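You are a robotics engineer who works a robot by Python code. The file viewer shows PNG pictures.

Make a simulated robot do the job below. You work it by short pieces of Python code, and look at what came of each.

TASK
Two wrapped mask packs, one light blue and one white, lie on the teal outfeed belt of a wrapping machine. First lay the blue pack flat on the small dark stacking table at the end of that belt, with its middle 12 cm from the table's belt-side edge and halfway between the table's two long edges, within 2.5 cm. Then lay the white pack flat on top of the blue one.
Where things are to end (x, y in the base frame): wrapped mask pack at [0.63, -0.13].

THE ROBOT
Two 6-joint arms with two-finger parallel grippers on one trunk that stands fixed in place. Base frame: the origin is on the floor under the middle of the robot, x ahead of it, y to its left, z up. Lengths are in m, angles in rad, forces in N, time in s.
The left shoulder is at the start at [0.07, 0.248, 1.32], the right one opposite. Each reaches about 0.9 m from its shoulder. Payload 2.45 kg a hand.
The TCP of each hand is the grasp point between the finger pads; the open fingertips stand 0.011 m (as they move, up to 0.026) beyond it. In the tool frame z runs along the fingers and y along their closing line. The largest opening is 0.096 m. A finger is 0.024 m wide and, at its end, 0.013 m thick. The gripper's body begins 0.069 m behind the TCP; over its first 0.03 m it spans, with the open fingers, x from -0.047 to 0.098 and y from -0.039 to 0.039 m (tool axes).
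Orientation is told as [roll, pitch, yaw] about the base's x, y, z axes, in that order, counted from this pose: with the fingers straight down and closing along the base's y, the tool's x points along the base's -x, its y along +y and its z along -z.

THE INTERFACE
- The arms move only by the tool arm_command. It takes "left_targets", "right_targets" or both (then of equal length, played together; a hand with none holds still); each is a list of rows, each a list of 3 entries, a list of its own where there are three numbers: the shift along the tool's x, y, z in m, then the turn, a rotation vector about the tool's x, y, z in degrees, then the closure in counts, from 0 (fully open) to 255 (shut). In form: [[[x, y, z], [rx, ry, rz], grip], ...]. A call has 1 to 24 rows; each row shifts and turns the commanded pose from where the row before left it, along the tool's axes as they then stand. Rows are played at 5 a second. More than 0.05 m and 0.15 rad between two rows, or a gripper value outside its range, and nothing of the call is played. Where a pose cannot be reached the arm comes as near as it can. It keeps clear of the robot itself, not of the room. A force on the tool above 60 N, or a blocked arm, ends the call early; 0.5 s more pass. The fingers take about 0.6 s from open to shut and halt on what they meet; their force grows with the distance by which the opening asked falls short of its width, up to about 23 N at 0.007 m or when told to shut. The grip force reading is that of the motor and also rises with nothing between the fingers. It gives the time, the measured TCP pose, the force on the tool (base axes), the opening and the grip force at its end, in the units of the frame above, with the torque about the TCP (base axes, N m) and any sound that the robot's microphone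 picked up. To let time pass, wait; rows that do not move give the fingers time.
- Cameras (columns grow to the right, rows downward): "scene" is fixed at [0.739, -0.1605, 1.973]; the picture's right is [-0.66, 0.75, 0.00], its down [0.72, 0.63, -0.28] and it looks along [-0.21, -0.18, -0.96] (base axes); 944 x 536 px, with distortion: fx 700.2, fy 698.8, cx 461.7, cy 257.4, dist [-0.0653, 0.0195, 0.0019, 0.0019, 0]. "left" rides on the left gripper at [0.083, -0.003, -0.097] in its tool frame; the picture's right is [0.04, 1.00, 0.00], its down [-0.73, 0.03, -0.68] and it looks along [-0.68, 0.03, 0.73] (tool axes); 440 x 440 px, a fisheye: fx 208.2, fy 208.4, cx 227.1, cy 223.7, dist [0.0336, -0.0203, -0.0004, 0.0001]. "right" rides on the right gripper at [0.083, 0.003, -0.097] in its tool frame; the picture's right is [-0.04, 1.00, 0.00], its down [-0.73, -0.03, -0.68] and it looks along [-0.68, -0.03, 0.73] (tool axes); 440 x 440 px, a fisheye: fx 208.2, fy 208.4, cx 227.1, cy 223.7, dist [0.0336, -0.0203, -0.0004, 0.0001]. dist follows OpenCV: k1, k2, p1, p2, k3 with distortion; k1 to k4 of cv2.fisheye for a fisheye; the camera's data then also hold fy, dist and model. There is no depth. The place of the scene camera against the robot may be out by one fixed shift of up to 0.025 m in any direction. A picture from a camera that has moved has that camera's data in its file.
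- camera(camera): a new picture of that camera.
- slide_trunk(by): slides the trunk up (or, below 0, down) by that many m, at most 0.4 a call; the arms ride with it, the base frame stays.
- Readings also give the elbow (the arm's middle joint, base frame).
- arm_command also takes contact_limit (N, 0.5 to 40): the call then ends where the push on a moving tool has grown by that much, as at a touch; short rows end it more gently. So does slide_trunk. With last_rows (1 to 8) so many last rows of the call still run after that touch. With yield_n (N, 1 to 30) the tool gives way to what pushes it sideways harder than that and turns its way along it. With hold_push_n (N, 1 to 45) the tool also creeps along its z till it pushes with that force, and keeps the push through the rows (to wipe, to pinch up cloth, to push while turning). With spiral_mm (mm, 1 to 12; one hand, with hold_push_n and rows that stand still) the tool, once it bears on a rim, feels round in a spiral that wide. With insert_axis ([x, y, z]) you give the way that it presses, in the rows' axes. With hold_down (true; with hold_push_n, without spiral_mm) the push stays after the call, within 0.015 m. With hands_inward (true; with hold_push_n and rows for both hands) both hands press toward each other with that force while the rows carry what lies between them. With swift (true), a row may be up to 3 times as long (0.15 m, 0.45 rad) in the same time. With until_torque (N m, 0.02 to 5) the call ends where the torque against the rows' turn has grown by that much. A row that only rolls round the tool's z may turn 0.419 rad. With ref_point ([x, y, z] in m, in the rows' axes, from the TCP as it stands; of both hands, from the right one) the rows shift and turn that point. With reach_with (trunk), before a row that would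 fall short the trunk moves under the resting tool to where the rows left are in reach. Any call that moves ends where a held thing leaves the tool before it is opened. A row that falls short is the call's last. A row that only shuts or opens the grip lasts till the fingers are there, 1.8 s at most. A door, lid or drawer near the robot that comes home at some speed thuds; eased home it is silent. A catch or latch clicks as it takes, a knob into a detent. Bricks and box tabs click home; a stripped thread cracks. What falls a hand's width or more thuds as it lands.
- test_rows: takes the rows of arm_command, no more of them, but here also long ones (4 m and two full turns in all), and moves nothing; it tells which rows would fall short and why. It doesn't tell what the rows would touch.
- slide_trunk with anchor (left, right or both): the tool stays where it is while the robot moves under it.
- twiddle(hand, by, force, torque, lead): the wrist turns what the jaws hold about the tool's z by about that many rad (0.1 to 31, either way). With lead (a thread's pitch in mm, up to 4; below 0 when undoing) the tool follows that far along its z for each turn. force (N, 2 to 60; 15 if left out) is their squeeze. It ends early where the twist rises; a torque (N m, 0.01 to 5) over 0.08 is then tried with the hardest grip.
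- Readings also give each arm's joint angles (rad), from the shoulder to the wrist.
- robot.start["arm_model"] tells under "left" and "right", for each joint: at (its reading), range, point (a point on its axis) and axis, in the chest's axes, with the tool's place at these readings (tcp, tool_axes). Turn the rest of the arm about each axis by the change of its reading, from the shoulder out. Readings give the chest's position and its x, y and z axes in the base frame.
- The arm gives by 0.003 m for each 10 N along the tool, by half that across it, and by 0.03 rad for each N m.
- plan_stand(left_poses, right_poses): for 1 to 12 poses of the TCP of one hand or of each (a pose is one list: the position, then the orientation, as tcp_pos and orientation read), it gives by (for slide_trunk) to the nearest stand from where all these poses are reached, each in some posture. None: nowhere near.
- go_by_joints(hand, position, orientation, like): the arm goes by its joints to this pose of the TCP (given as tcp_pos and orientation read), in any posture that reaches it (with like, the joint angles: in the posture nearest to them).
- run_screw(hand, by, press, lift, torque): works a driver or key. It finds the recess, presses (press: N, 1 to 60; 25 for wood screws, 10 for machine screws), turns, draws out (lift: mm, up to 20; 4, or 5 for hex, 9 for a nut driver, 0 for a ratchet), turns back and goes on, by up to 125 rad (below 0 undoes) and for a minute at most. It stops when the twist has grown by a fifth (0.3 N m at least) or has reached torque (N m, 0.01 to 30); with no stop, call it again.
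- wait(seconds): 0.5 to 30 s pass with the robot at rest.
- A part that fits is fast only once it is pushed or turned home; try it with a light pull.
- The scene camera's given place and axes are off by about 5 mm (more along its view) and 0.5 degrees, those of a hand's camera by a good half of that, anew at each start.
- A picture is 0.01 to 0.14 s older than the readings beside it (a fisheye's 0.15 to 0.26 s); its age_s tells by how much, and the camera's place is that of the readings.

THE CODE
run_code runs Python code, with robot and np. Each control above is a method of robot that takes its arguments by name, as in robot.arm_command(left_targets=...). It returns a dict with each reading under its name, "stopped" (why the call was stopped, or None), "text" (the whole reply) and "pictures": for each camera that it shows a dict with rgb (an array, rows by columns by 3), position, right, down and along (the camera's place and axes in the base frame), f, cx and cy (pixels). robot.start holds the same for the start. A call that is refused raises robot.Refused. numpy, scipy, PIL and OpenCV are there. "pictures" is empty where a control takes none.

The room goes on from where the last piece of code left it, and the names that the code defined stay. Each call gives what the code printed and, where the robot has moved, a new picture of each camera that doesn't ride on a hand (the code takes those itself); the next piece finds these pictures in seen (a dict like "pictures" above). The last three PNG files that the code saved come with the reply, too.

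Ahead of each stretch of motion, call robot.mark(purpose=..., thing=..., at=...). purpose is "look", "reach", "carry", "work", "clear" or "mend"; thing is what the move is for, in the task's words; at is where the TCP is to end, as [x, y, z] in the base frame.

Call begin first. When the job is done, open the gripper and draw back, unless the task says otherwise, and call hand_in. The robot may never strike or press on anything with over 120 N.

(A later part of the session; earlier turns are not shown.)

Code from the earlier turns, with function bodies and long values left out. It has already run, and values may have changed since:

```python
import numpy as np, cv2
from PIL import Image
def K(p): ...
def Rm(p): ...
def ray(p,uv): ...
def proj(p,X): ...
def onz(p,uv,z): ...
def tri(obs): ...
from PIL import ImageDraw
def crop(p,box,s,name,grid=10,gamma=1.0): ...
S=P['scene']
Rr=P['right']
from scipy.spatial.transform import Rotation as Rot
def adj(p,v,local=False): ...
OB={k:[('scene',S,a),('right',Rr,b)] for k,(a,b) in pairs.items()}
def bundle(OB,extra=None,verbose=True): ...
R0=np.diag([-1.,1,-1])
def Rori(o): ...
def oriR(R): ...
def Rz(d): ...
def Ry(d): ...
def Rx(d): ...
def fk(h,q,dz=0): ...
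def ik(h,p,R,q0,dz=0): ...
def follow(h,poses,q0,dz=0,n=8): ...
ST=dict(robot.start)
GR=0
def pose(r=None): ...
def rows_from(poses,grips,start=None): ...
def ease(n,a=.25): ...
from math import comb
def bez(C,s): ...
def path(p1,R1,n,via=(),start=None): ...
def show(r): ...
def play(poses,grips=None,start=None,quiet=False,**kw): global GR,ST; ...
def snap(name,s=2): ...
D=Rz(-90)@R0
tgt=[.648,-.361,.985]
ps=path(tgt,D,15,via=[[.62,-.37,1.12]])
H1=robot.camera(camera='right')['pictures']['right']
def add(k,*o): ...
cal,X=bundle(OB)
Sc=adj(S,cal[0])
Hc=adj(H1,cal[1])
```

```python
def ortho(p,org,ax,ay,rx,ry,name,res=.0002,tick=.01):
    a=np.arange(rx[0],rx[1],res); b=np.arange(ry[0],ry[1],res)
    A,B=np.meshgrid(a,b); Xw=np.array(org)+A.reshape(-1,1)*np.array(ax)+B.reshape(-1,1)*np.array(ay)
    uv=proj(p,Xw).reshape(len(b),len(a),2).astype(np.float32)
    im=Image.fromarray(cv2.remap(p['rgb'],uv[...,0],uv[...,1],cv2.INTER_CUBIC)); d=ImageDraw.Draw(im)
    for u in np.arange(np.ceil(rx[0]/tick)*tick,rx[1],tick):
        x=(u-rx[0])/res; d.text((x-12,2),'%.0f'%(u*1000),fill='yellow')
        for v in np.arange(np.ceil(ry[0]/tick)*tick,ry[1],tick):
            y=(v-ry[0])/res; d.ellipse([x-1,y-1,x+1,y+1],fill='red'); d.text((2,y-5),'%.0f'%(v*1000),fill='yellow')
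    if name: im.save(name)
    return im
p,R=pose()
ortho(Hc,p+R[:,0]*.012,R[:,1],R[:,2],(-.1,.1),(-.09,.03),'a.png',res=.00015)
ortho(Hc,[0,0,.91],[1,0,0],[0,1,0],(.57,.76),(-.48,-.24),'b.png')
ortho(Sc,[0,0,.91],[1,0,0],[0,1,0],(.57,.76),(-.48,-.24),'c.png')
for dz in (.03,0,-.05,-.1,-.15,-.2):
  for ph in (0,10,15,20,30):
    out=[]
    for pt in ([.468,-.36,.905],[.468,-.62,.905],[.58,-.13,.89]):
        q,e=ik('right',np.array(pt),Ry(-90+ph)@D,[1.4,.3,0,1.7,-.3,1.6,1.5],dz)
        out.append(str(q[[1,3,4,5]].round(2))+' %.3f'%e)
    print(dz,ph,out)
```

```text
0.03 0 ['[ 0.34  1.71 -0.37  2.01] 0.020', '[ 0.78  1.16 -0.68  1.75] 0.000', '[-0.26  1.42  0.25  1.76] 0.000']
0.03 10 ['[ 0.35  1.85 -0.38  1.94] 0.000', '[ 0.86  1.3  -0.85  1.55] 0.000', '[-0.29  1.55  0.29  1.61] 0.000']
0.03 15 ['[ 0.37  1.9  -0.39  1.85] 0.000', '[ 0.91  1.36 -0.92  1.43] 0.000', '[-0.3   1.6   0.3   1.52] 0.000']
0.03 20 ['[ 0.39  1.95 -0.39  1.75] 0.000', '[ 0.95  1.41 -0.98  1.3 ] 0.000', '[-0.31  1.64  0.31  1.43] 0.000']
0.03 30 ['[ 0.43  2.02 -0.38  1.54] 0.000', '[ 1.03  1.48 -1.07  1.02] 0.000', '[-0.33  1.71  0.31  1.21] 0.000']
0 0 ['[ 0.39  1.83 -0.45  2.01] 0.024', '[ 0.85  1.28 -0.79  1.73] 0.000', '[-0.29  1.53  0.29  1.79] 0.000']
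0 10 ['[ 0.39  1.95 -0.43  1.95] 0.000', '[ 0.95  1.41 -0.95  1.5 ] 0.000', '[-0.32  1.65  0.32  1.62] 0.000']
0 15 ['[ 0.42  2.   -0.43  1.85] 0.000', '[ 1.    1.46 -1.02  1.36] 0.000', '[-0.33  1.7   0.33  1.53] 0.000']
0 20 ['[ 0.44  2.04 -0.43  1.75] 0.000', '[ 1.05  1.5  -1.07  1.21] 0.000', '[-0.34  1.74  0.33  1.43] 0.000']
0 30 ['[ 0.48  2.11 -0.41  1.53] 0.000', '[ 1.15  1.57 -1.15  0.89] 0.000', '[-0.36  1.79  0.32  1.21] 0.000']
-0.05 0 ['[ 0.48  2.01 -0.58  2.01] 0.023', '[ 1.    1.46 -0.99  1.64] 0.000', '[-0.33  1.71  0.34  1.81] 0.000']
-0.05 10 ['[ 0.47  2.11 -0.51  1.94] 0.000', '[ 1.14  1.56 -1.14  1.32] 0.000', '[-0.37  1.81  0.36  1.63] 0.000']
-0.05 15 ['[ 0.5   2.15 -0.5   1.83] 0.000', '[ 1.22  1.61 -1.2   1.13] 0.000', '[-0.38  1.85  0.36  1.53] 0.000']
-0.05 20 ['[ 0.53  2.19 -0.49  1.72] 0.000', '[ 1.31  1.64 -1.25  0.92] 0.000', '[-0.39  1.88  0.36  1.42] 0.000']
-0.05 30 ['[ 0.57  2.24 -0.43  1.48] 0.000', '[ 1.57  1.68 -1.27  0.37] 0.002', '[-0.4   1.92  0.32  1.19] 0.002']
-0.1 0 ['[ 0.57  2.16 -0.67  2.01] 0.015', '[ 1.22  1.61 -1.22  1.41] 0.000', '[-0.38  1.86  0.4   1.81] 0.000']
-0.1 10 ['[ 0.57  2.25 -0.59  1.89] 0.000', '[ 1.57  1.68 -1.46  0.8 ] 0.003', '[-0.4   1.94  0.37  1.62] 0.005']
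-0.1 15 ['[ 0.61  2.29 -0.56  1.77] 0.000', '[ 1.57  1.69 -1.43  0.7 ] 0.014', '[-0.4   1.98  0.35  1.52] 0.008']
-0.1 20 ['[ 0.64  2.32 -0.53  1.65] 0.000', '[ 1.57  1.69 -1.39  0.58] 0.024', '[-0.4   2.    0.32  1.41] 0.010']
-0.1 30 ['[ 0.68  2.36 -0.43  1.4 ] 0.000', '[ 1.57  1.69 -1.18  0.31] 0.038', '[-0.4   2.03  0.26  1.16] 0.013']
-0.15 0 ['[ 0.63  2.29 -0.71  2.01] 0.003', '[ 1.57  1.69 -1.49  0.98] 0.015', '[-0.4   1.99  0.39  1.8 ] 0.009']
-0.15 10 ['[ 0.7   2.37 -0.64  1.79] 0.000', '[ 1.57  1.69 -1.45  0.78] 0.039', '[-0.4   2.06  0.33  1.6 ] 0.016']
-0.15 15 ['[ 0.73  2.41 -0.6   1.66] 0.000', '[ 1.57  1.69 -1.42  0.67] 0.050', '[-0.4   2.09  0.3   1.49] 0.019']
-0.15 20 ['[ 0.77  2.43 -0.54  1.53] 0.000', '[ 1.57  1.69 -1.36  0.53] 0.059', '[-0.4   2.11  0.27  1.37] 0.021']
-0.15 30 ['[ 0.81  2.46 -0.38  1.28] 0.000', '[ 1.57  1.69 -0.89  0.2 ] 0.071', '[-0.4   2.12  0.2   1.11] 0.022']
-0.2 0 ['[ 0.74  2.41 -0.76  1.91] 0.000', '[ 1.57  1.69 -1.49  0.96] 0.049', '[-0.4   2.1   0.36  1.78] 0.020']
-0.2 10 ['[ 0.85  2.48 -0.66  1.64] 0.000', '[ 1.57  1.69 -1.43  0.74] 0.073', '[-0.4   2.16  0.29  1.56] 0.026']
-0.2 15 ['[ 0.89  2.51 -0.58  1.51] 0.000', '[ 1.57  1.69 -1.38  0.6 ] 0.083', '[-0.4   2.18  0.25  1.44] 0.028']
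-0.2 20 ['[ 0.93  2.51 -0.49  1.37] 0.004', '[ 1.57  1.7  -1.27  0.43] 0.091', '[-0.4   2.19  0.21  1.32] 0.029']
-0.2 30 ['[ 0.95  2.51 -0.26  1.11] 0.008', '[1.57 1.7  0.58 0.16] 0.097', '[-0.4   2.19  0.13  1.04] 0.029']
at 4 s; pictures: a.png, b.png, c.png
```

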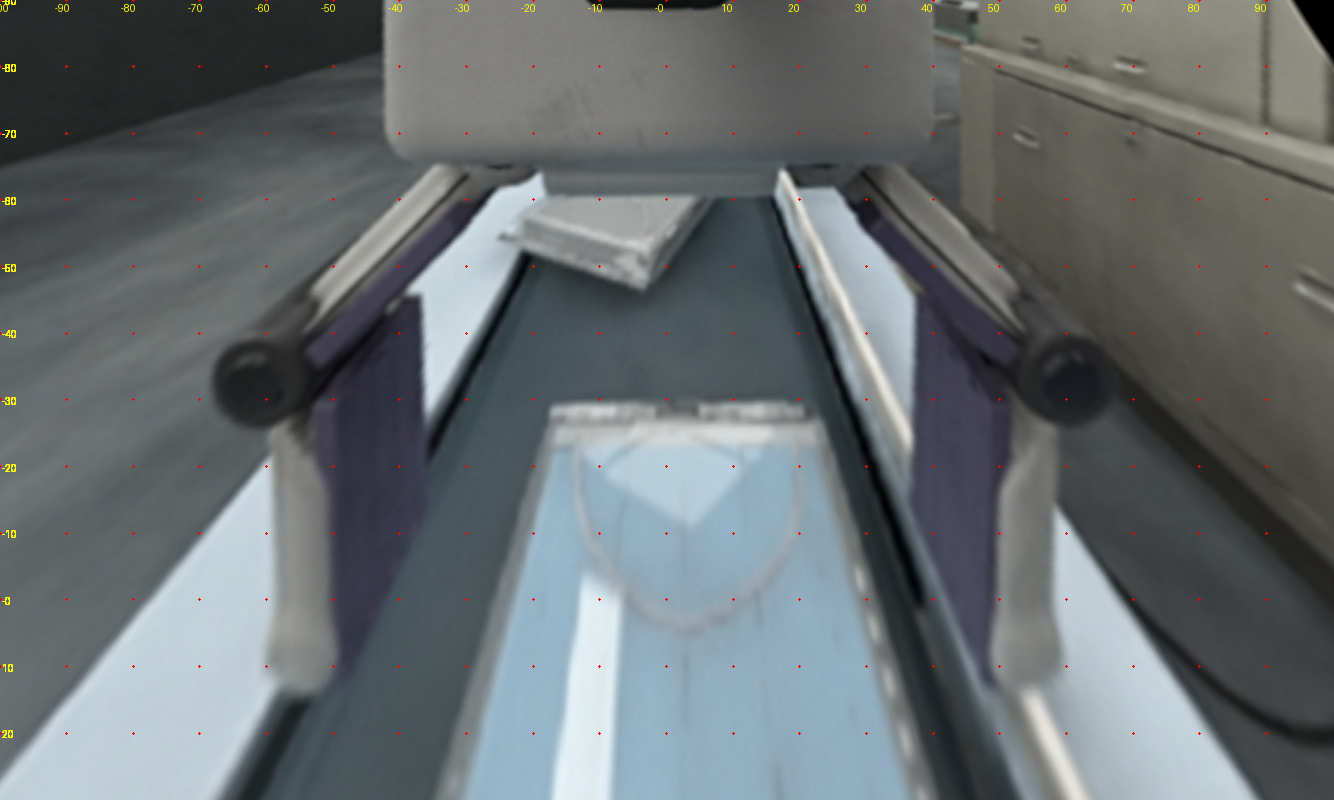

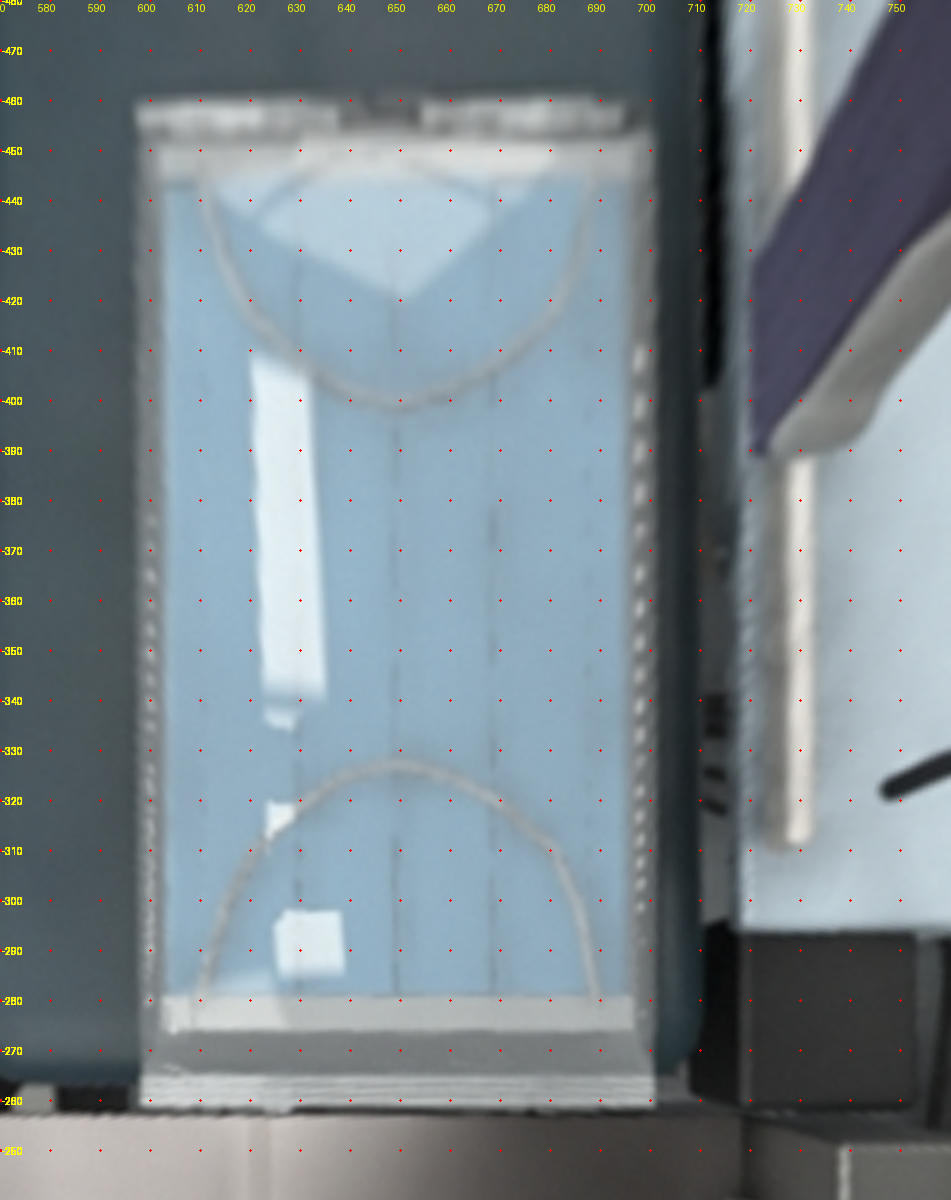

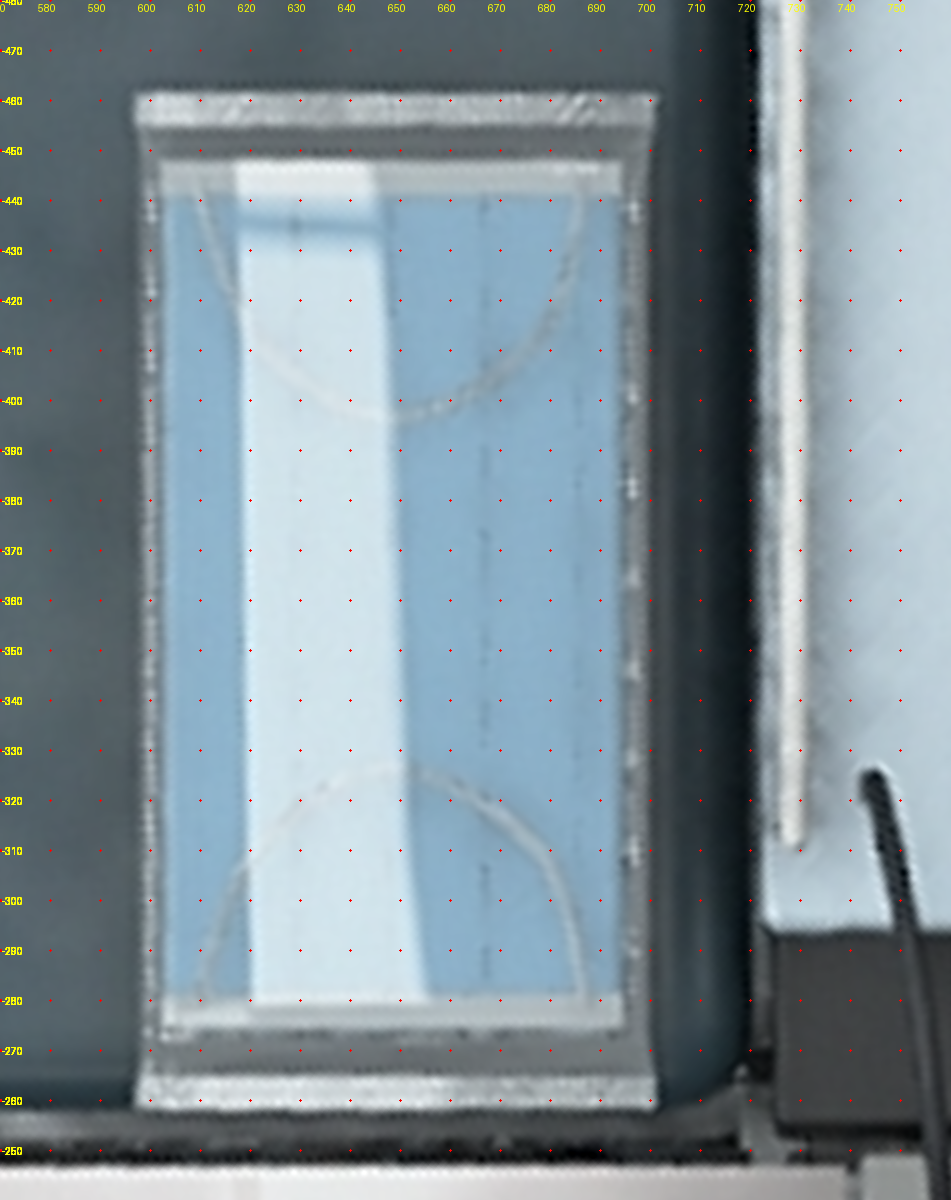

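```python
Rc=adj(Rr,cal[1])
def onx(p,uv,x):
    d=ray(p,uv).reshape(-1,3); t=(x-p['position'][0])/d[:,0]
    return (p['position']+d*t[:,None]).squeeze()
print('bolt',onx(Rc,[(270,144),(302,145),(126,150),(102,160),(188,141),(139,146)],.486).round(3),'rail bottom',onx(Rc,[(232,130)],.4926).round(3))
def Rp(ph,yaw=0): return Rz(yaw)@Ry(ph-90)@D   # ph: finger pitch below horizontal (pointing +x)
Rpush=Rp(102)
pad=np.array([0,.048,.012]); outer=np.array([0,.058,.013])
t1=np.array([.704-(Rpush@pad)[0],-.361,.9025-(Rpush@outer)[2]])
t0=t1+[0,0,.018]
print(t1)
ps=path(t0,Rpush,5)
print(robot.test_rows(right_targets=rows_from(ps+[(t1,Rpush)],[0]*6))['text'])
robot.mark(purpose='reach',thing='blue mask pack',at=t1.tolist())
play(ps)
play(path(t1,Rpush,4),contact_limit=4)
H2=snap('h2.png',3)
```

```text
bolt [[ 0.486 -0.396  0.87 ]
 [ 0.486 -0.328  0.871]
 [ 0.486 -0.715  0.844]
 [ 0.486 -0.762  0.881]
 [ 0.486 -0.568  0.834]
 [ 0.486 -0.686  0.83 ]] rail bottom [ 0.493 -0.47   0.751]
[ 0.65954386 -0.361       0.9272748 ]
every row is in reach
stopped: None | t 5.8
   right_tcp_pos [0.6613, -0.3617, 0.9453]
   right_orientation [-0.21, 0.003, -1.571]
   right_force [-0.9, 0.2, -0.1]
   right_wrist_torque [-0.01, 0.0, 0.01]
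   right_finger_gap 0.096
   right_grip_force 0.0
   right_joint angles [1.663, 0.183, 0.0, 0.773, -0.058, -1.093, 1.421]
   chest position [0.0059, -0.0008, 1.3202]
  > right joints allow a turn about the tool's z of: [1.571, -4.363]
stopped: None | t 7.7
   right_tcp_pos [0.6577, -0.3606, 0.9272]
   right_orientation [-0.208, 0.003, -1.571]
   right_force [0.4, 1.4, 0.6]
   right_wrist_torque [0.0, -0.02, -0.01]
   right_finger_gap 0.096
   right_grip_force 0.1
   right_joint angles [1.63, 0.182, 0.0, 0.757, -0.051, -1.073, 1.419]
   chest position [0.0061, -0.0009, 1.3202]
  > right joints allow a turn about the tool's z of: [1.571, -4.363]
at 8 s; pictures: scene, h2.png
```

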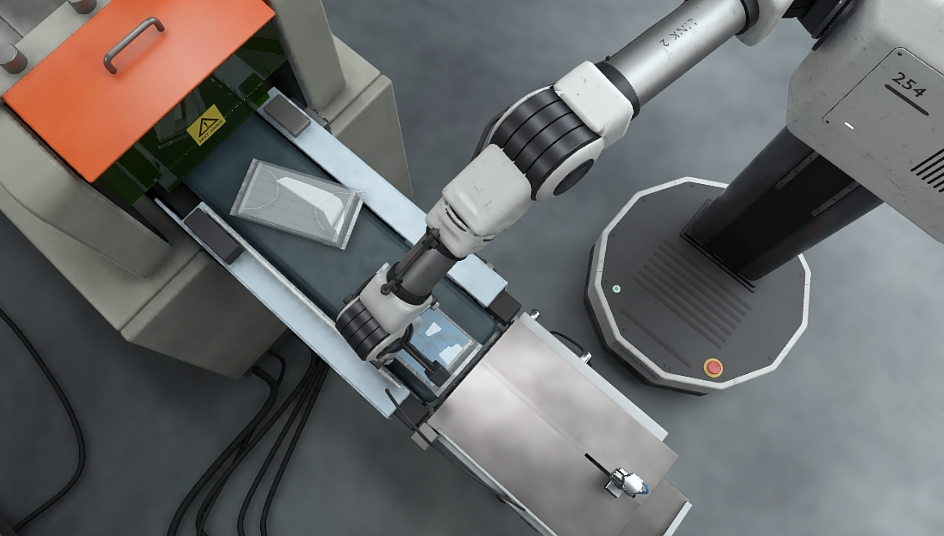

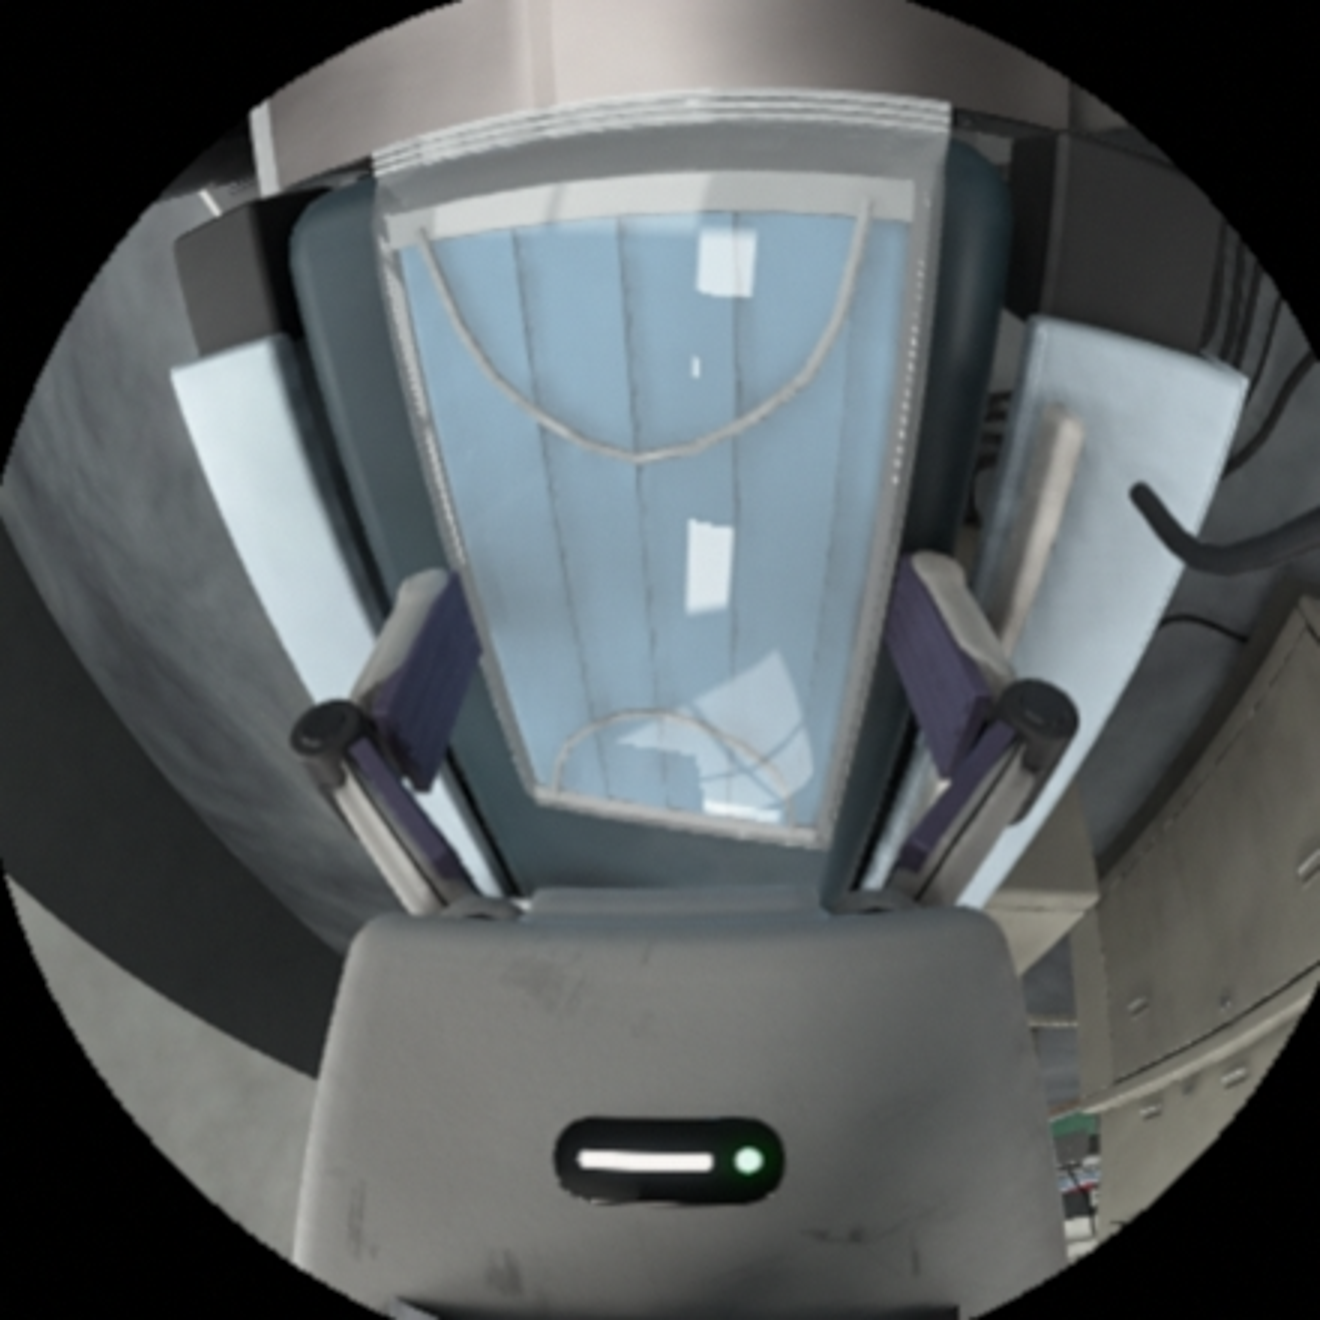

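```python
add('blue near +y',('right',H2,(123.3,50.2)));add('blue far +y',('right',H2,(316.7,33.5)))
add('rail near outer',('right',H2,(56.7,124)));add('rail far outer',('right',H2,(416,126.3)));add('rail far inner',('right',H2,(345,104.8)))
add('loop +y',('right',H2,(213.3,152)));add('mask far +y',('right',H2,(304.7,59.8)))
cal,X=bundle(OB); Sc=adj(S,cal[0])
p,R=pose()
robot.mark(purpose='work',thing='blue mask pack',at=[.519,-.361,.927])
play(path([p[0]-.03,-.361,p[2]],Rpush,5))
H3=snap('h3.png',3)
ortho(adj(H3,cal[1]),[0,0,.908],[1,0,0],[0,1,0],(.54,.73),(-.48,-.24),'b.png')
p,R=pose();print(p+R@pad)
```

```text
22.733005512744725 [[-0.0148 -0.0037 -0.0045  0.0021  0.0026  0.0001]
 [ 0.0001 -0.0002  0.0014 -0.0039  0.0041  0.0053]
 [-0.0014 -0.0014 -0.     -0.001  -0.0021  0.0011]] [ 0.00801395 -0.01266198  0.00540467]
white far +y [ 0.627  -0.5272  0.9045]
white near +y [ 0.5312 -0.5674  0.9085]
white near -y [ 0.6119 -0.7551  0.9051]
blue near -y [ 0.5958 -0.4622  0.9054]
blue far -y [ 0.701  -0.462   0.9065]
rail near outer [ 0.4929 -0.2958  0.8958]
rail near inner [ 0.5463 -0.2953  0.8954]
rail far outer [ 0.7749 -0.2956  0.8976]
rail far inner [ 0.723  -0.2958  0.8951]
slot end [ 0.6134 -0.0321  0.856 ]
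lip near0 [ 0.4999 -0.2495  0.8429]
lip near1 [0.5    0.0488 0.8433]
table corner near [0.519  0.0801 0.8529]
green [ 0.172  -0.1523  0.2569]
estop [0.1726 0.1515 0.2637]
l0 [ 0.2071 -0.1088  0.257 ]
l1 [0.2076 0.1085 0.2564]
knob [0.6132 0.0305 0.9574]
endlip [0.5651 0.1341 0.8542]
farlip0 [ 0.7363 -0.2304  0.8663]
farlip1 [0.745  0.0651 0.8663]
blue near +y [ 0.5978 -0.2589  0.9101]
blue far +y [ 0.7007 -0.2588  0.9101]
mask near +y [ 0.6046 -0.2739  0.9171]
mask far +y [ 0.6944 -0.2741  0.9166]
loop +y [ 0.6492 -0.325   0.9172]
loop -y [ 0.6493 -0.3972  0.9119]
mask near -y [ 0.6031 -0.4402  0.9117]
mask far -y [ 0.6946 -0.439   0.9136]
block near [ 0.505  -0.2566  0.8892]
table c0 [ 0.5166 -0.2496  0.8511]
table c1 [ 0.7389 -0.252   0.858 ]
rod [ 0.7281 -0.3115  0.9113]
stopped: None | t 9.2
   right_tcp_pos [0.626, -0.3611, 0.9261]
   right_orientation [-0.208, 0.003, -1.571]
   right_force [0.4, -0.2, 0.2]
   right_wrist_torque [-0.02, 0.01, -0.02]
   right_finger_gap 0.096
   right_grip_force 0.0
   right_joint angles [1.723, 0.199, 0.0, 0.998, -0.084, -0.925, 1.433]
   chest position [0.006, -0.001, 1.3202]
  > right joints allow a turn about the tool's z of: [1.571, -4.363]
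[ 0.67048737 -0.3610441   0.90444658]
at 9 s; pictures: scene, h3.png, b.png
```

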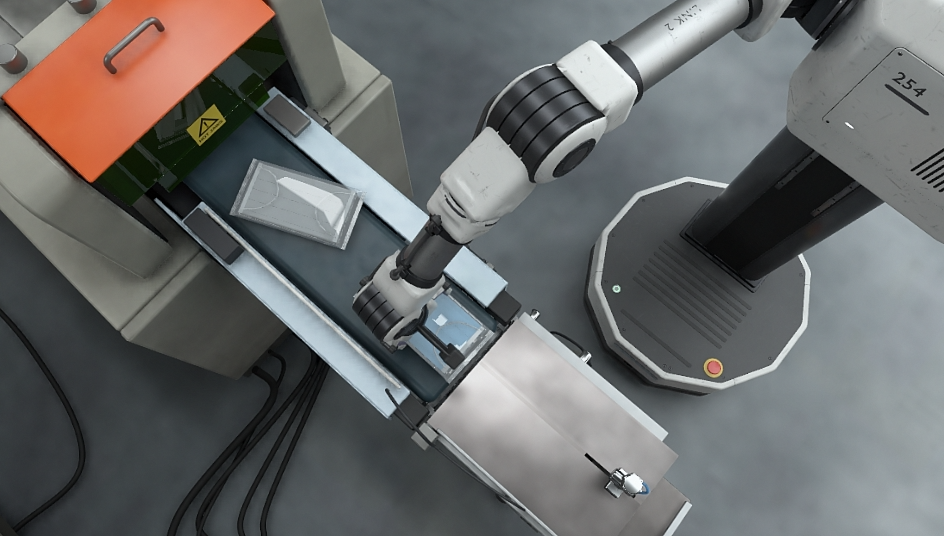

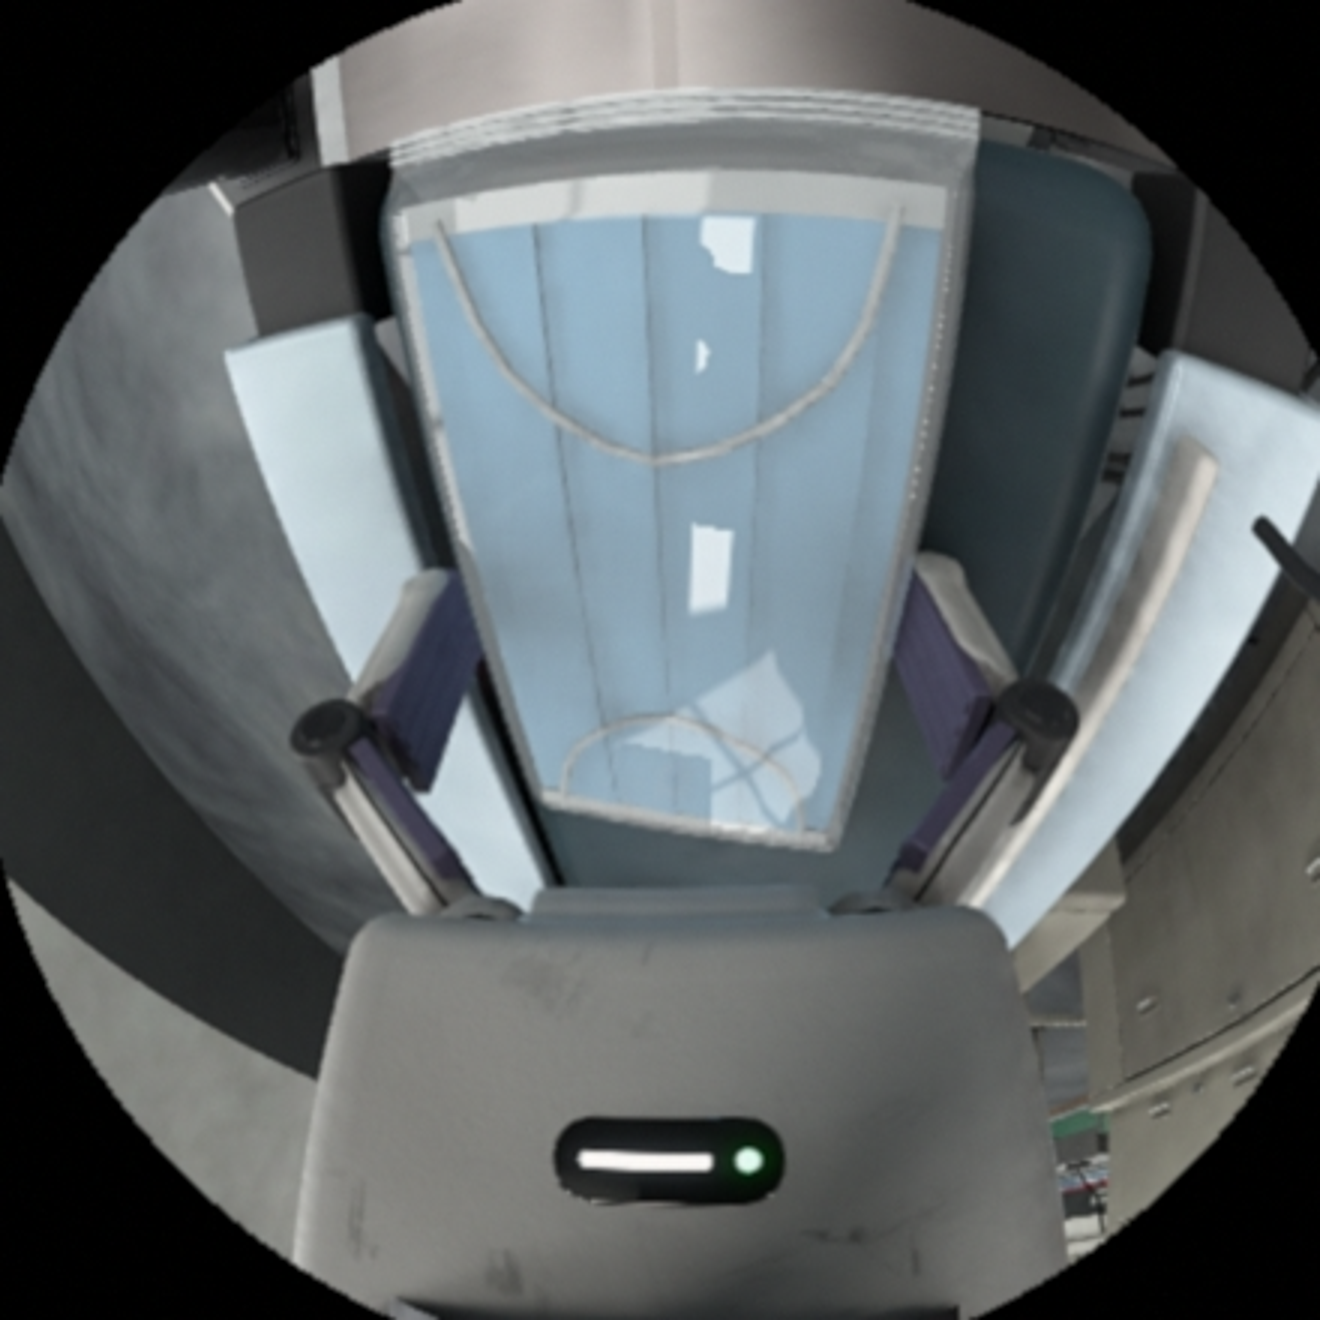

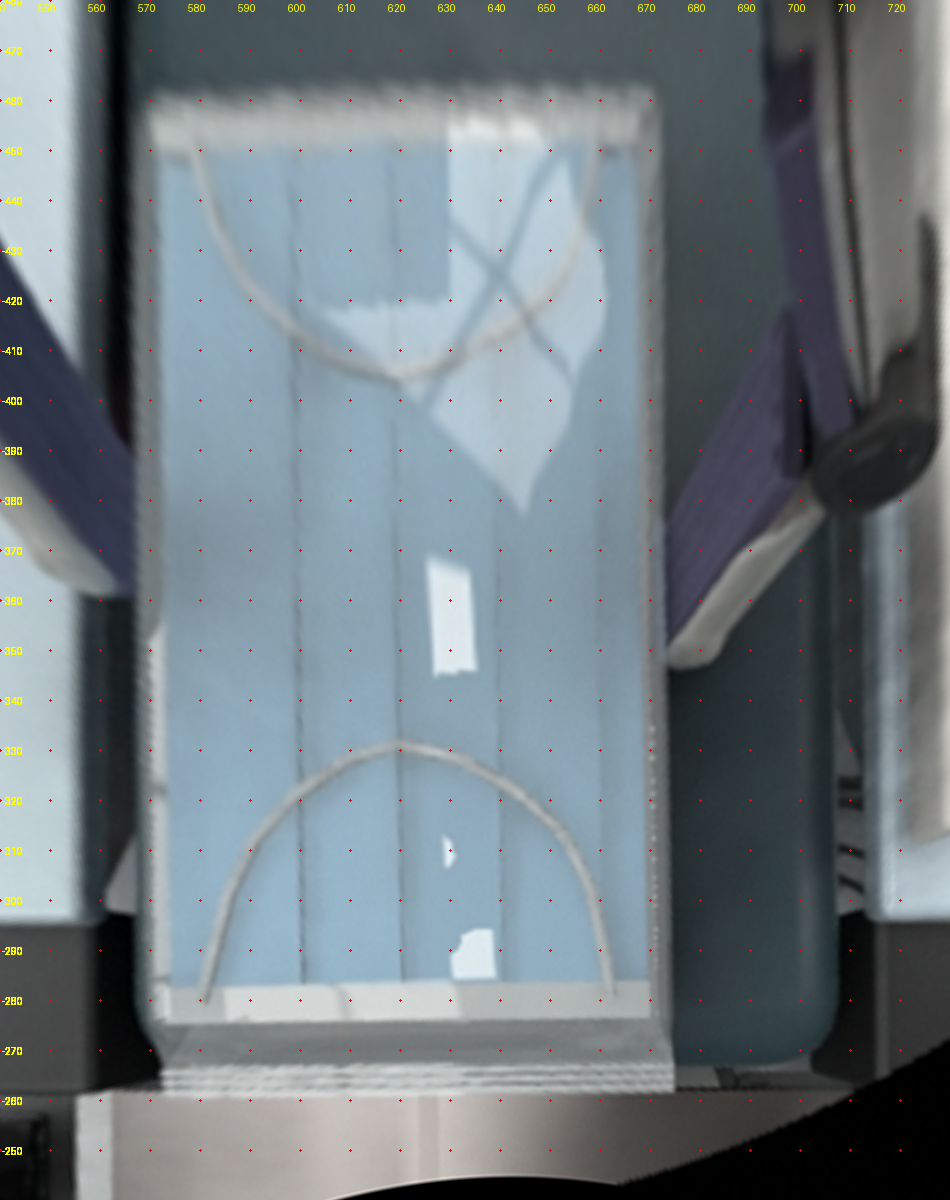

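```python
p,R=pose()
play(path([.5185,-.361,.9265],Rpush,11))
H4=snap('h4.png',3)
p,R=pose();print(p+R@pad)
```

```text
stopped: None | t 12.5
   right_tcp_pos [0.5193, -0.3617, 0.9265]
   right_orientation [-0.215, -0.001, -1.57]
   right_force [0.4, 0.6, -0.9]
   right_wrist_torque [-0.01, -0.01, -0.01]
   right_finger_gap 0.096
   right_grip_force 0.2
   right_joint angles [1.913, 0.276, 0.0, 1.552, -0.272, -0.569, 1.566]
   chest position [0.0056, -0.001, 1.3202]
  > right joints allow a turn about the tool's z of: [1.396, -4.538]
[ 0.5636347  -0.36168666  0.90453562]
at 13 s; pictures: scene, h4.png
```

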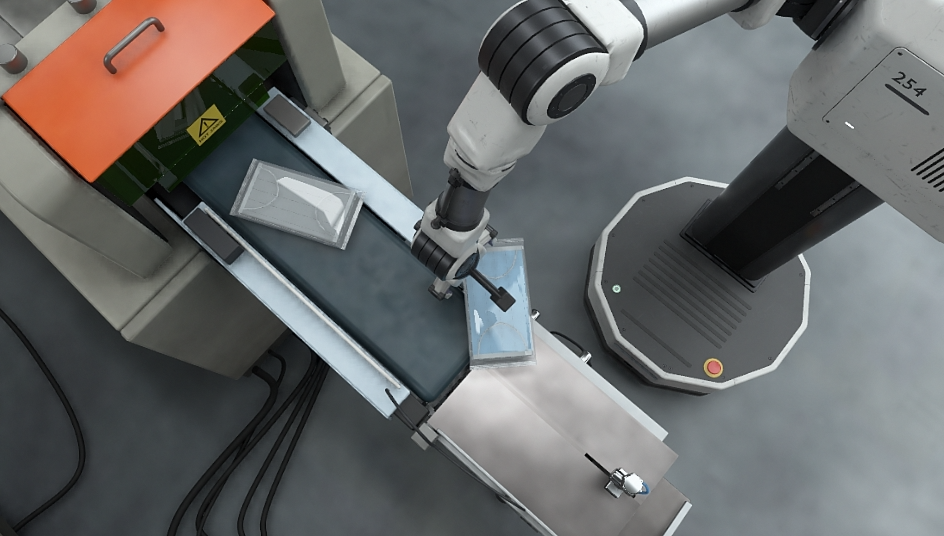

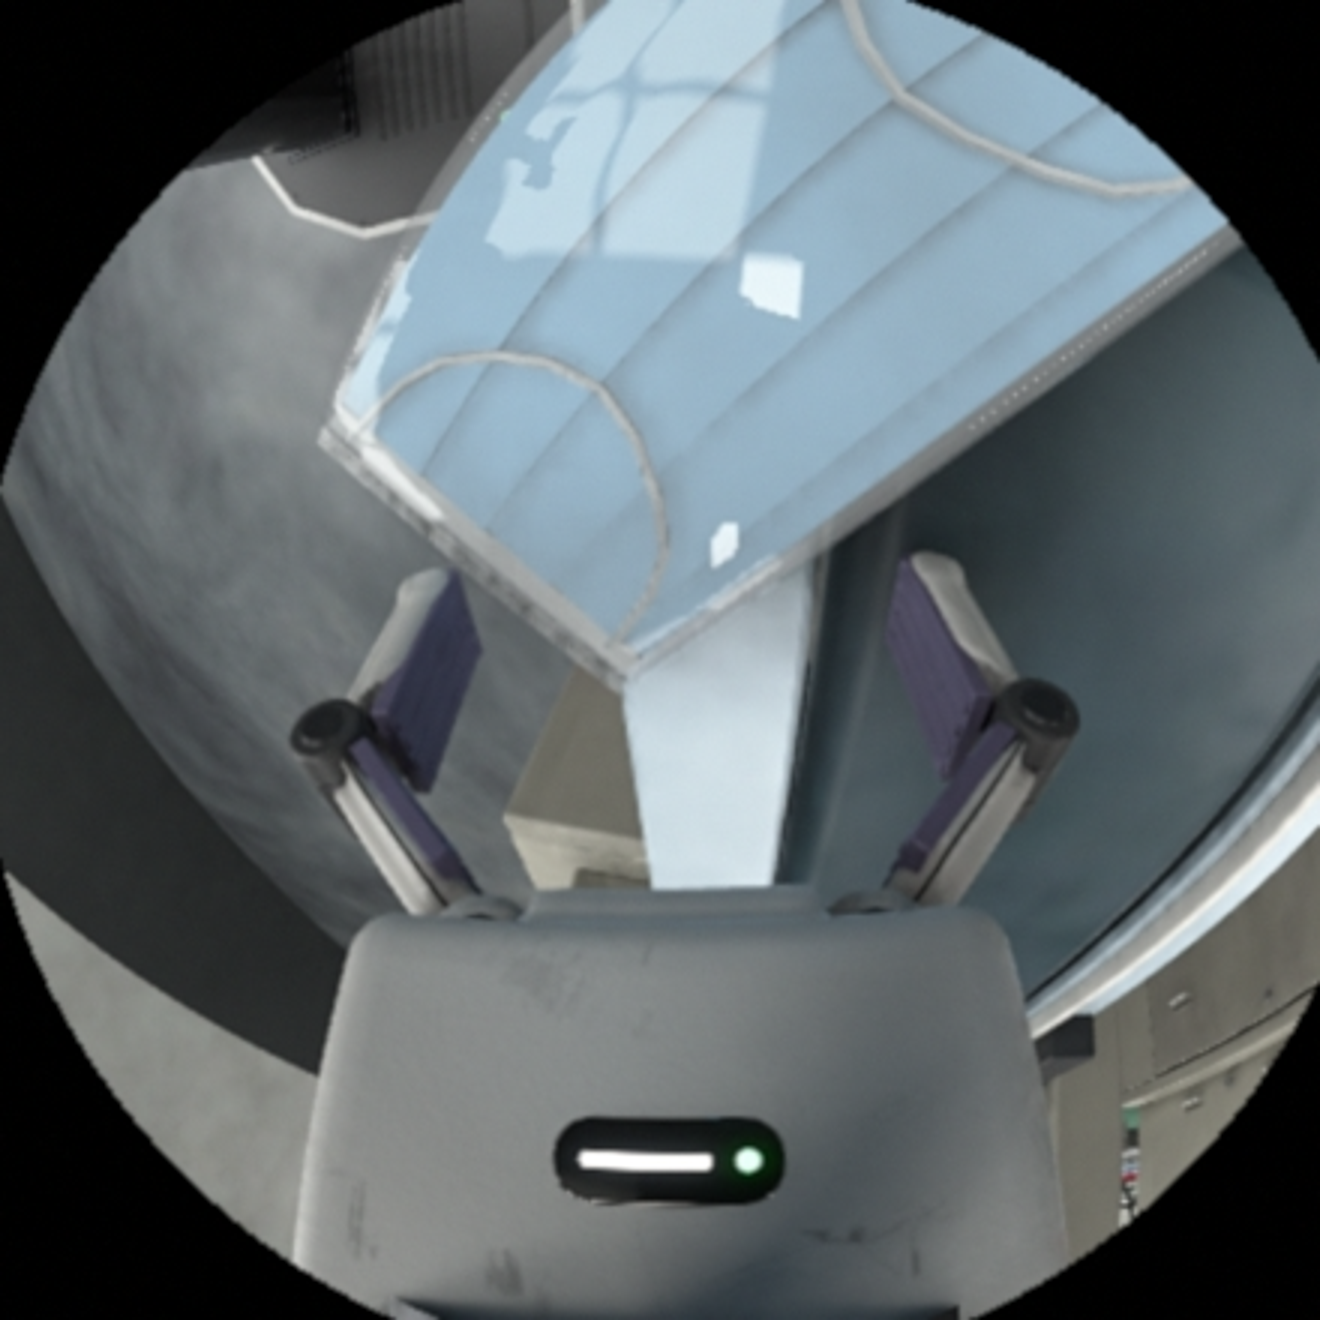

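```python
import time
S4a=seen['scene']
time.sleep(.5)
S4=robot.camera(camera='scene')['pictures']['scene']
H4b=snap('h4.png',3)
print(np.abs(S4['rgb'].astype(int)-S4a['rgb'])[230:380,450:550].mean(),np.abs(H4b['rgb'].astype(int)-H4['rgb']).mean())
crop(S4,(420,210,580,390),7,'a.png')
L4=robot.camera(camera='left')['pictures']['left']
crop(L4,(0,60,110,220),7,'b.png')
```

```text
0.7924666666666667 5.234898415977962
at 13 s; pictures: h4.png, a.png, b.png
```

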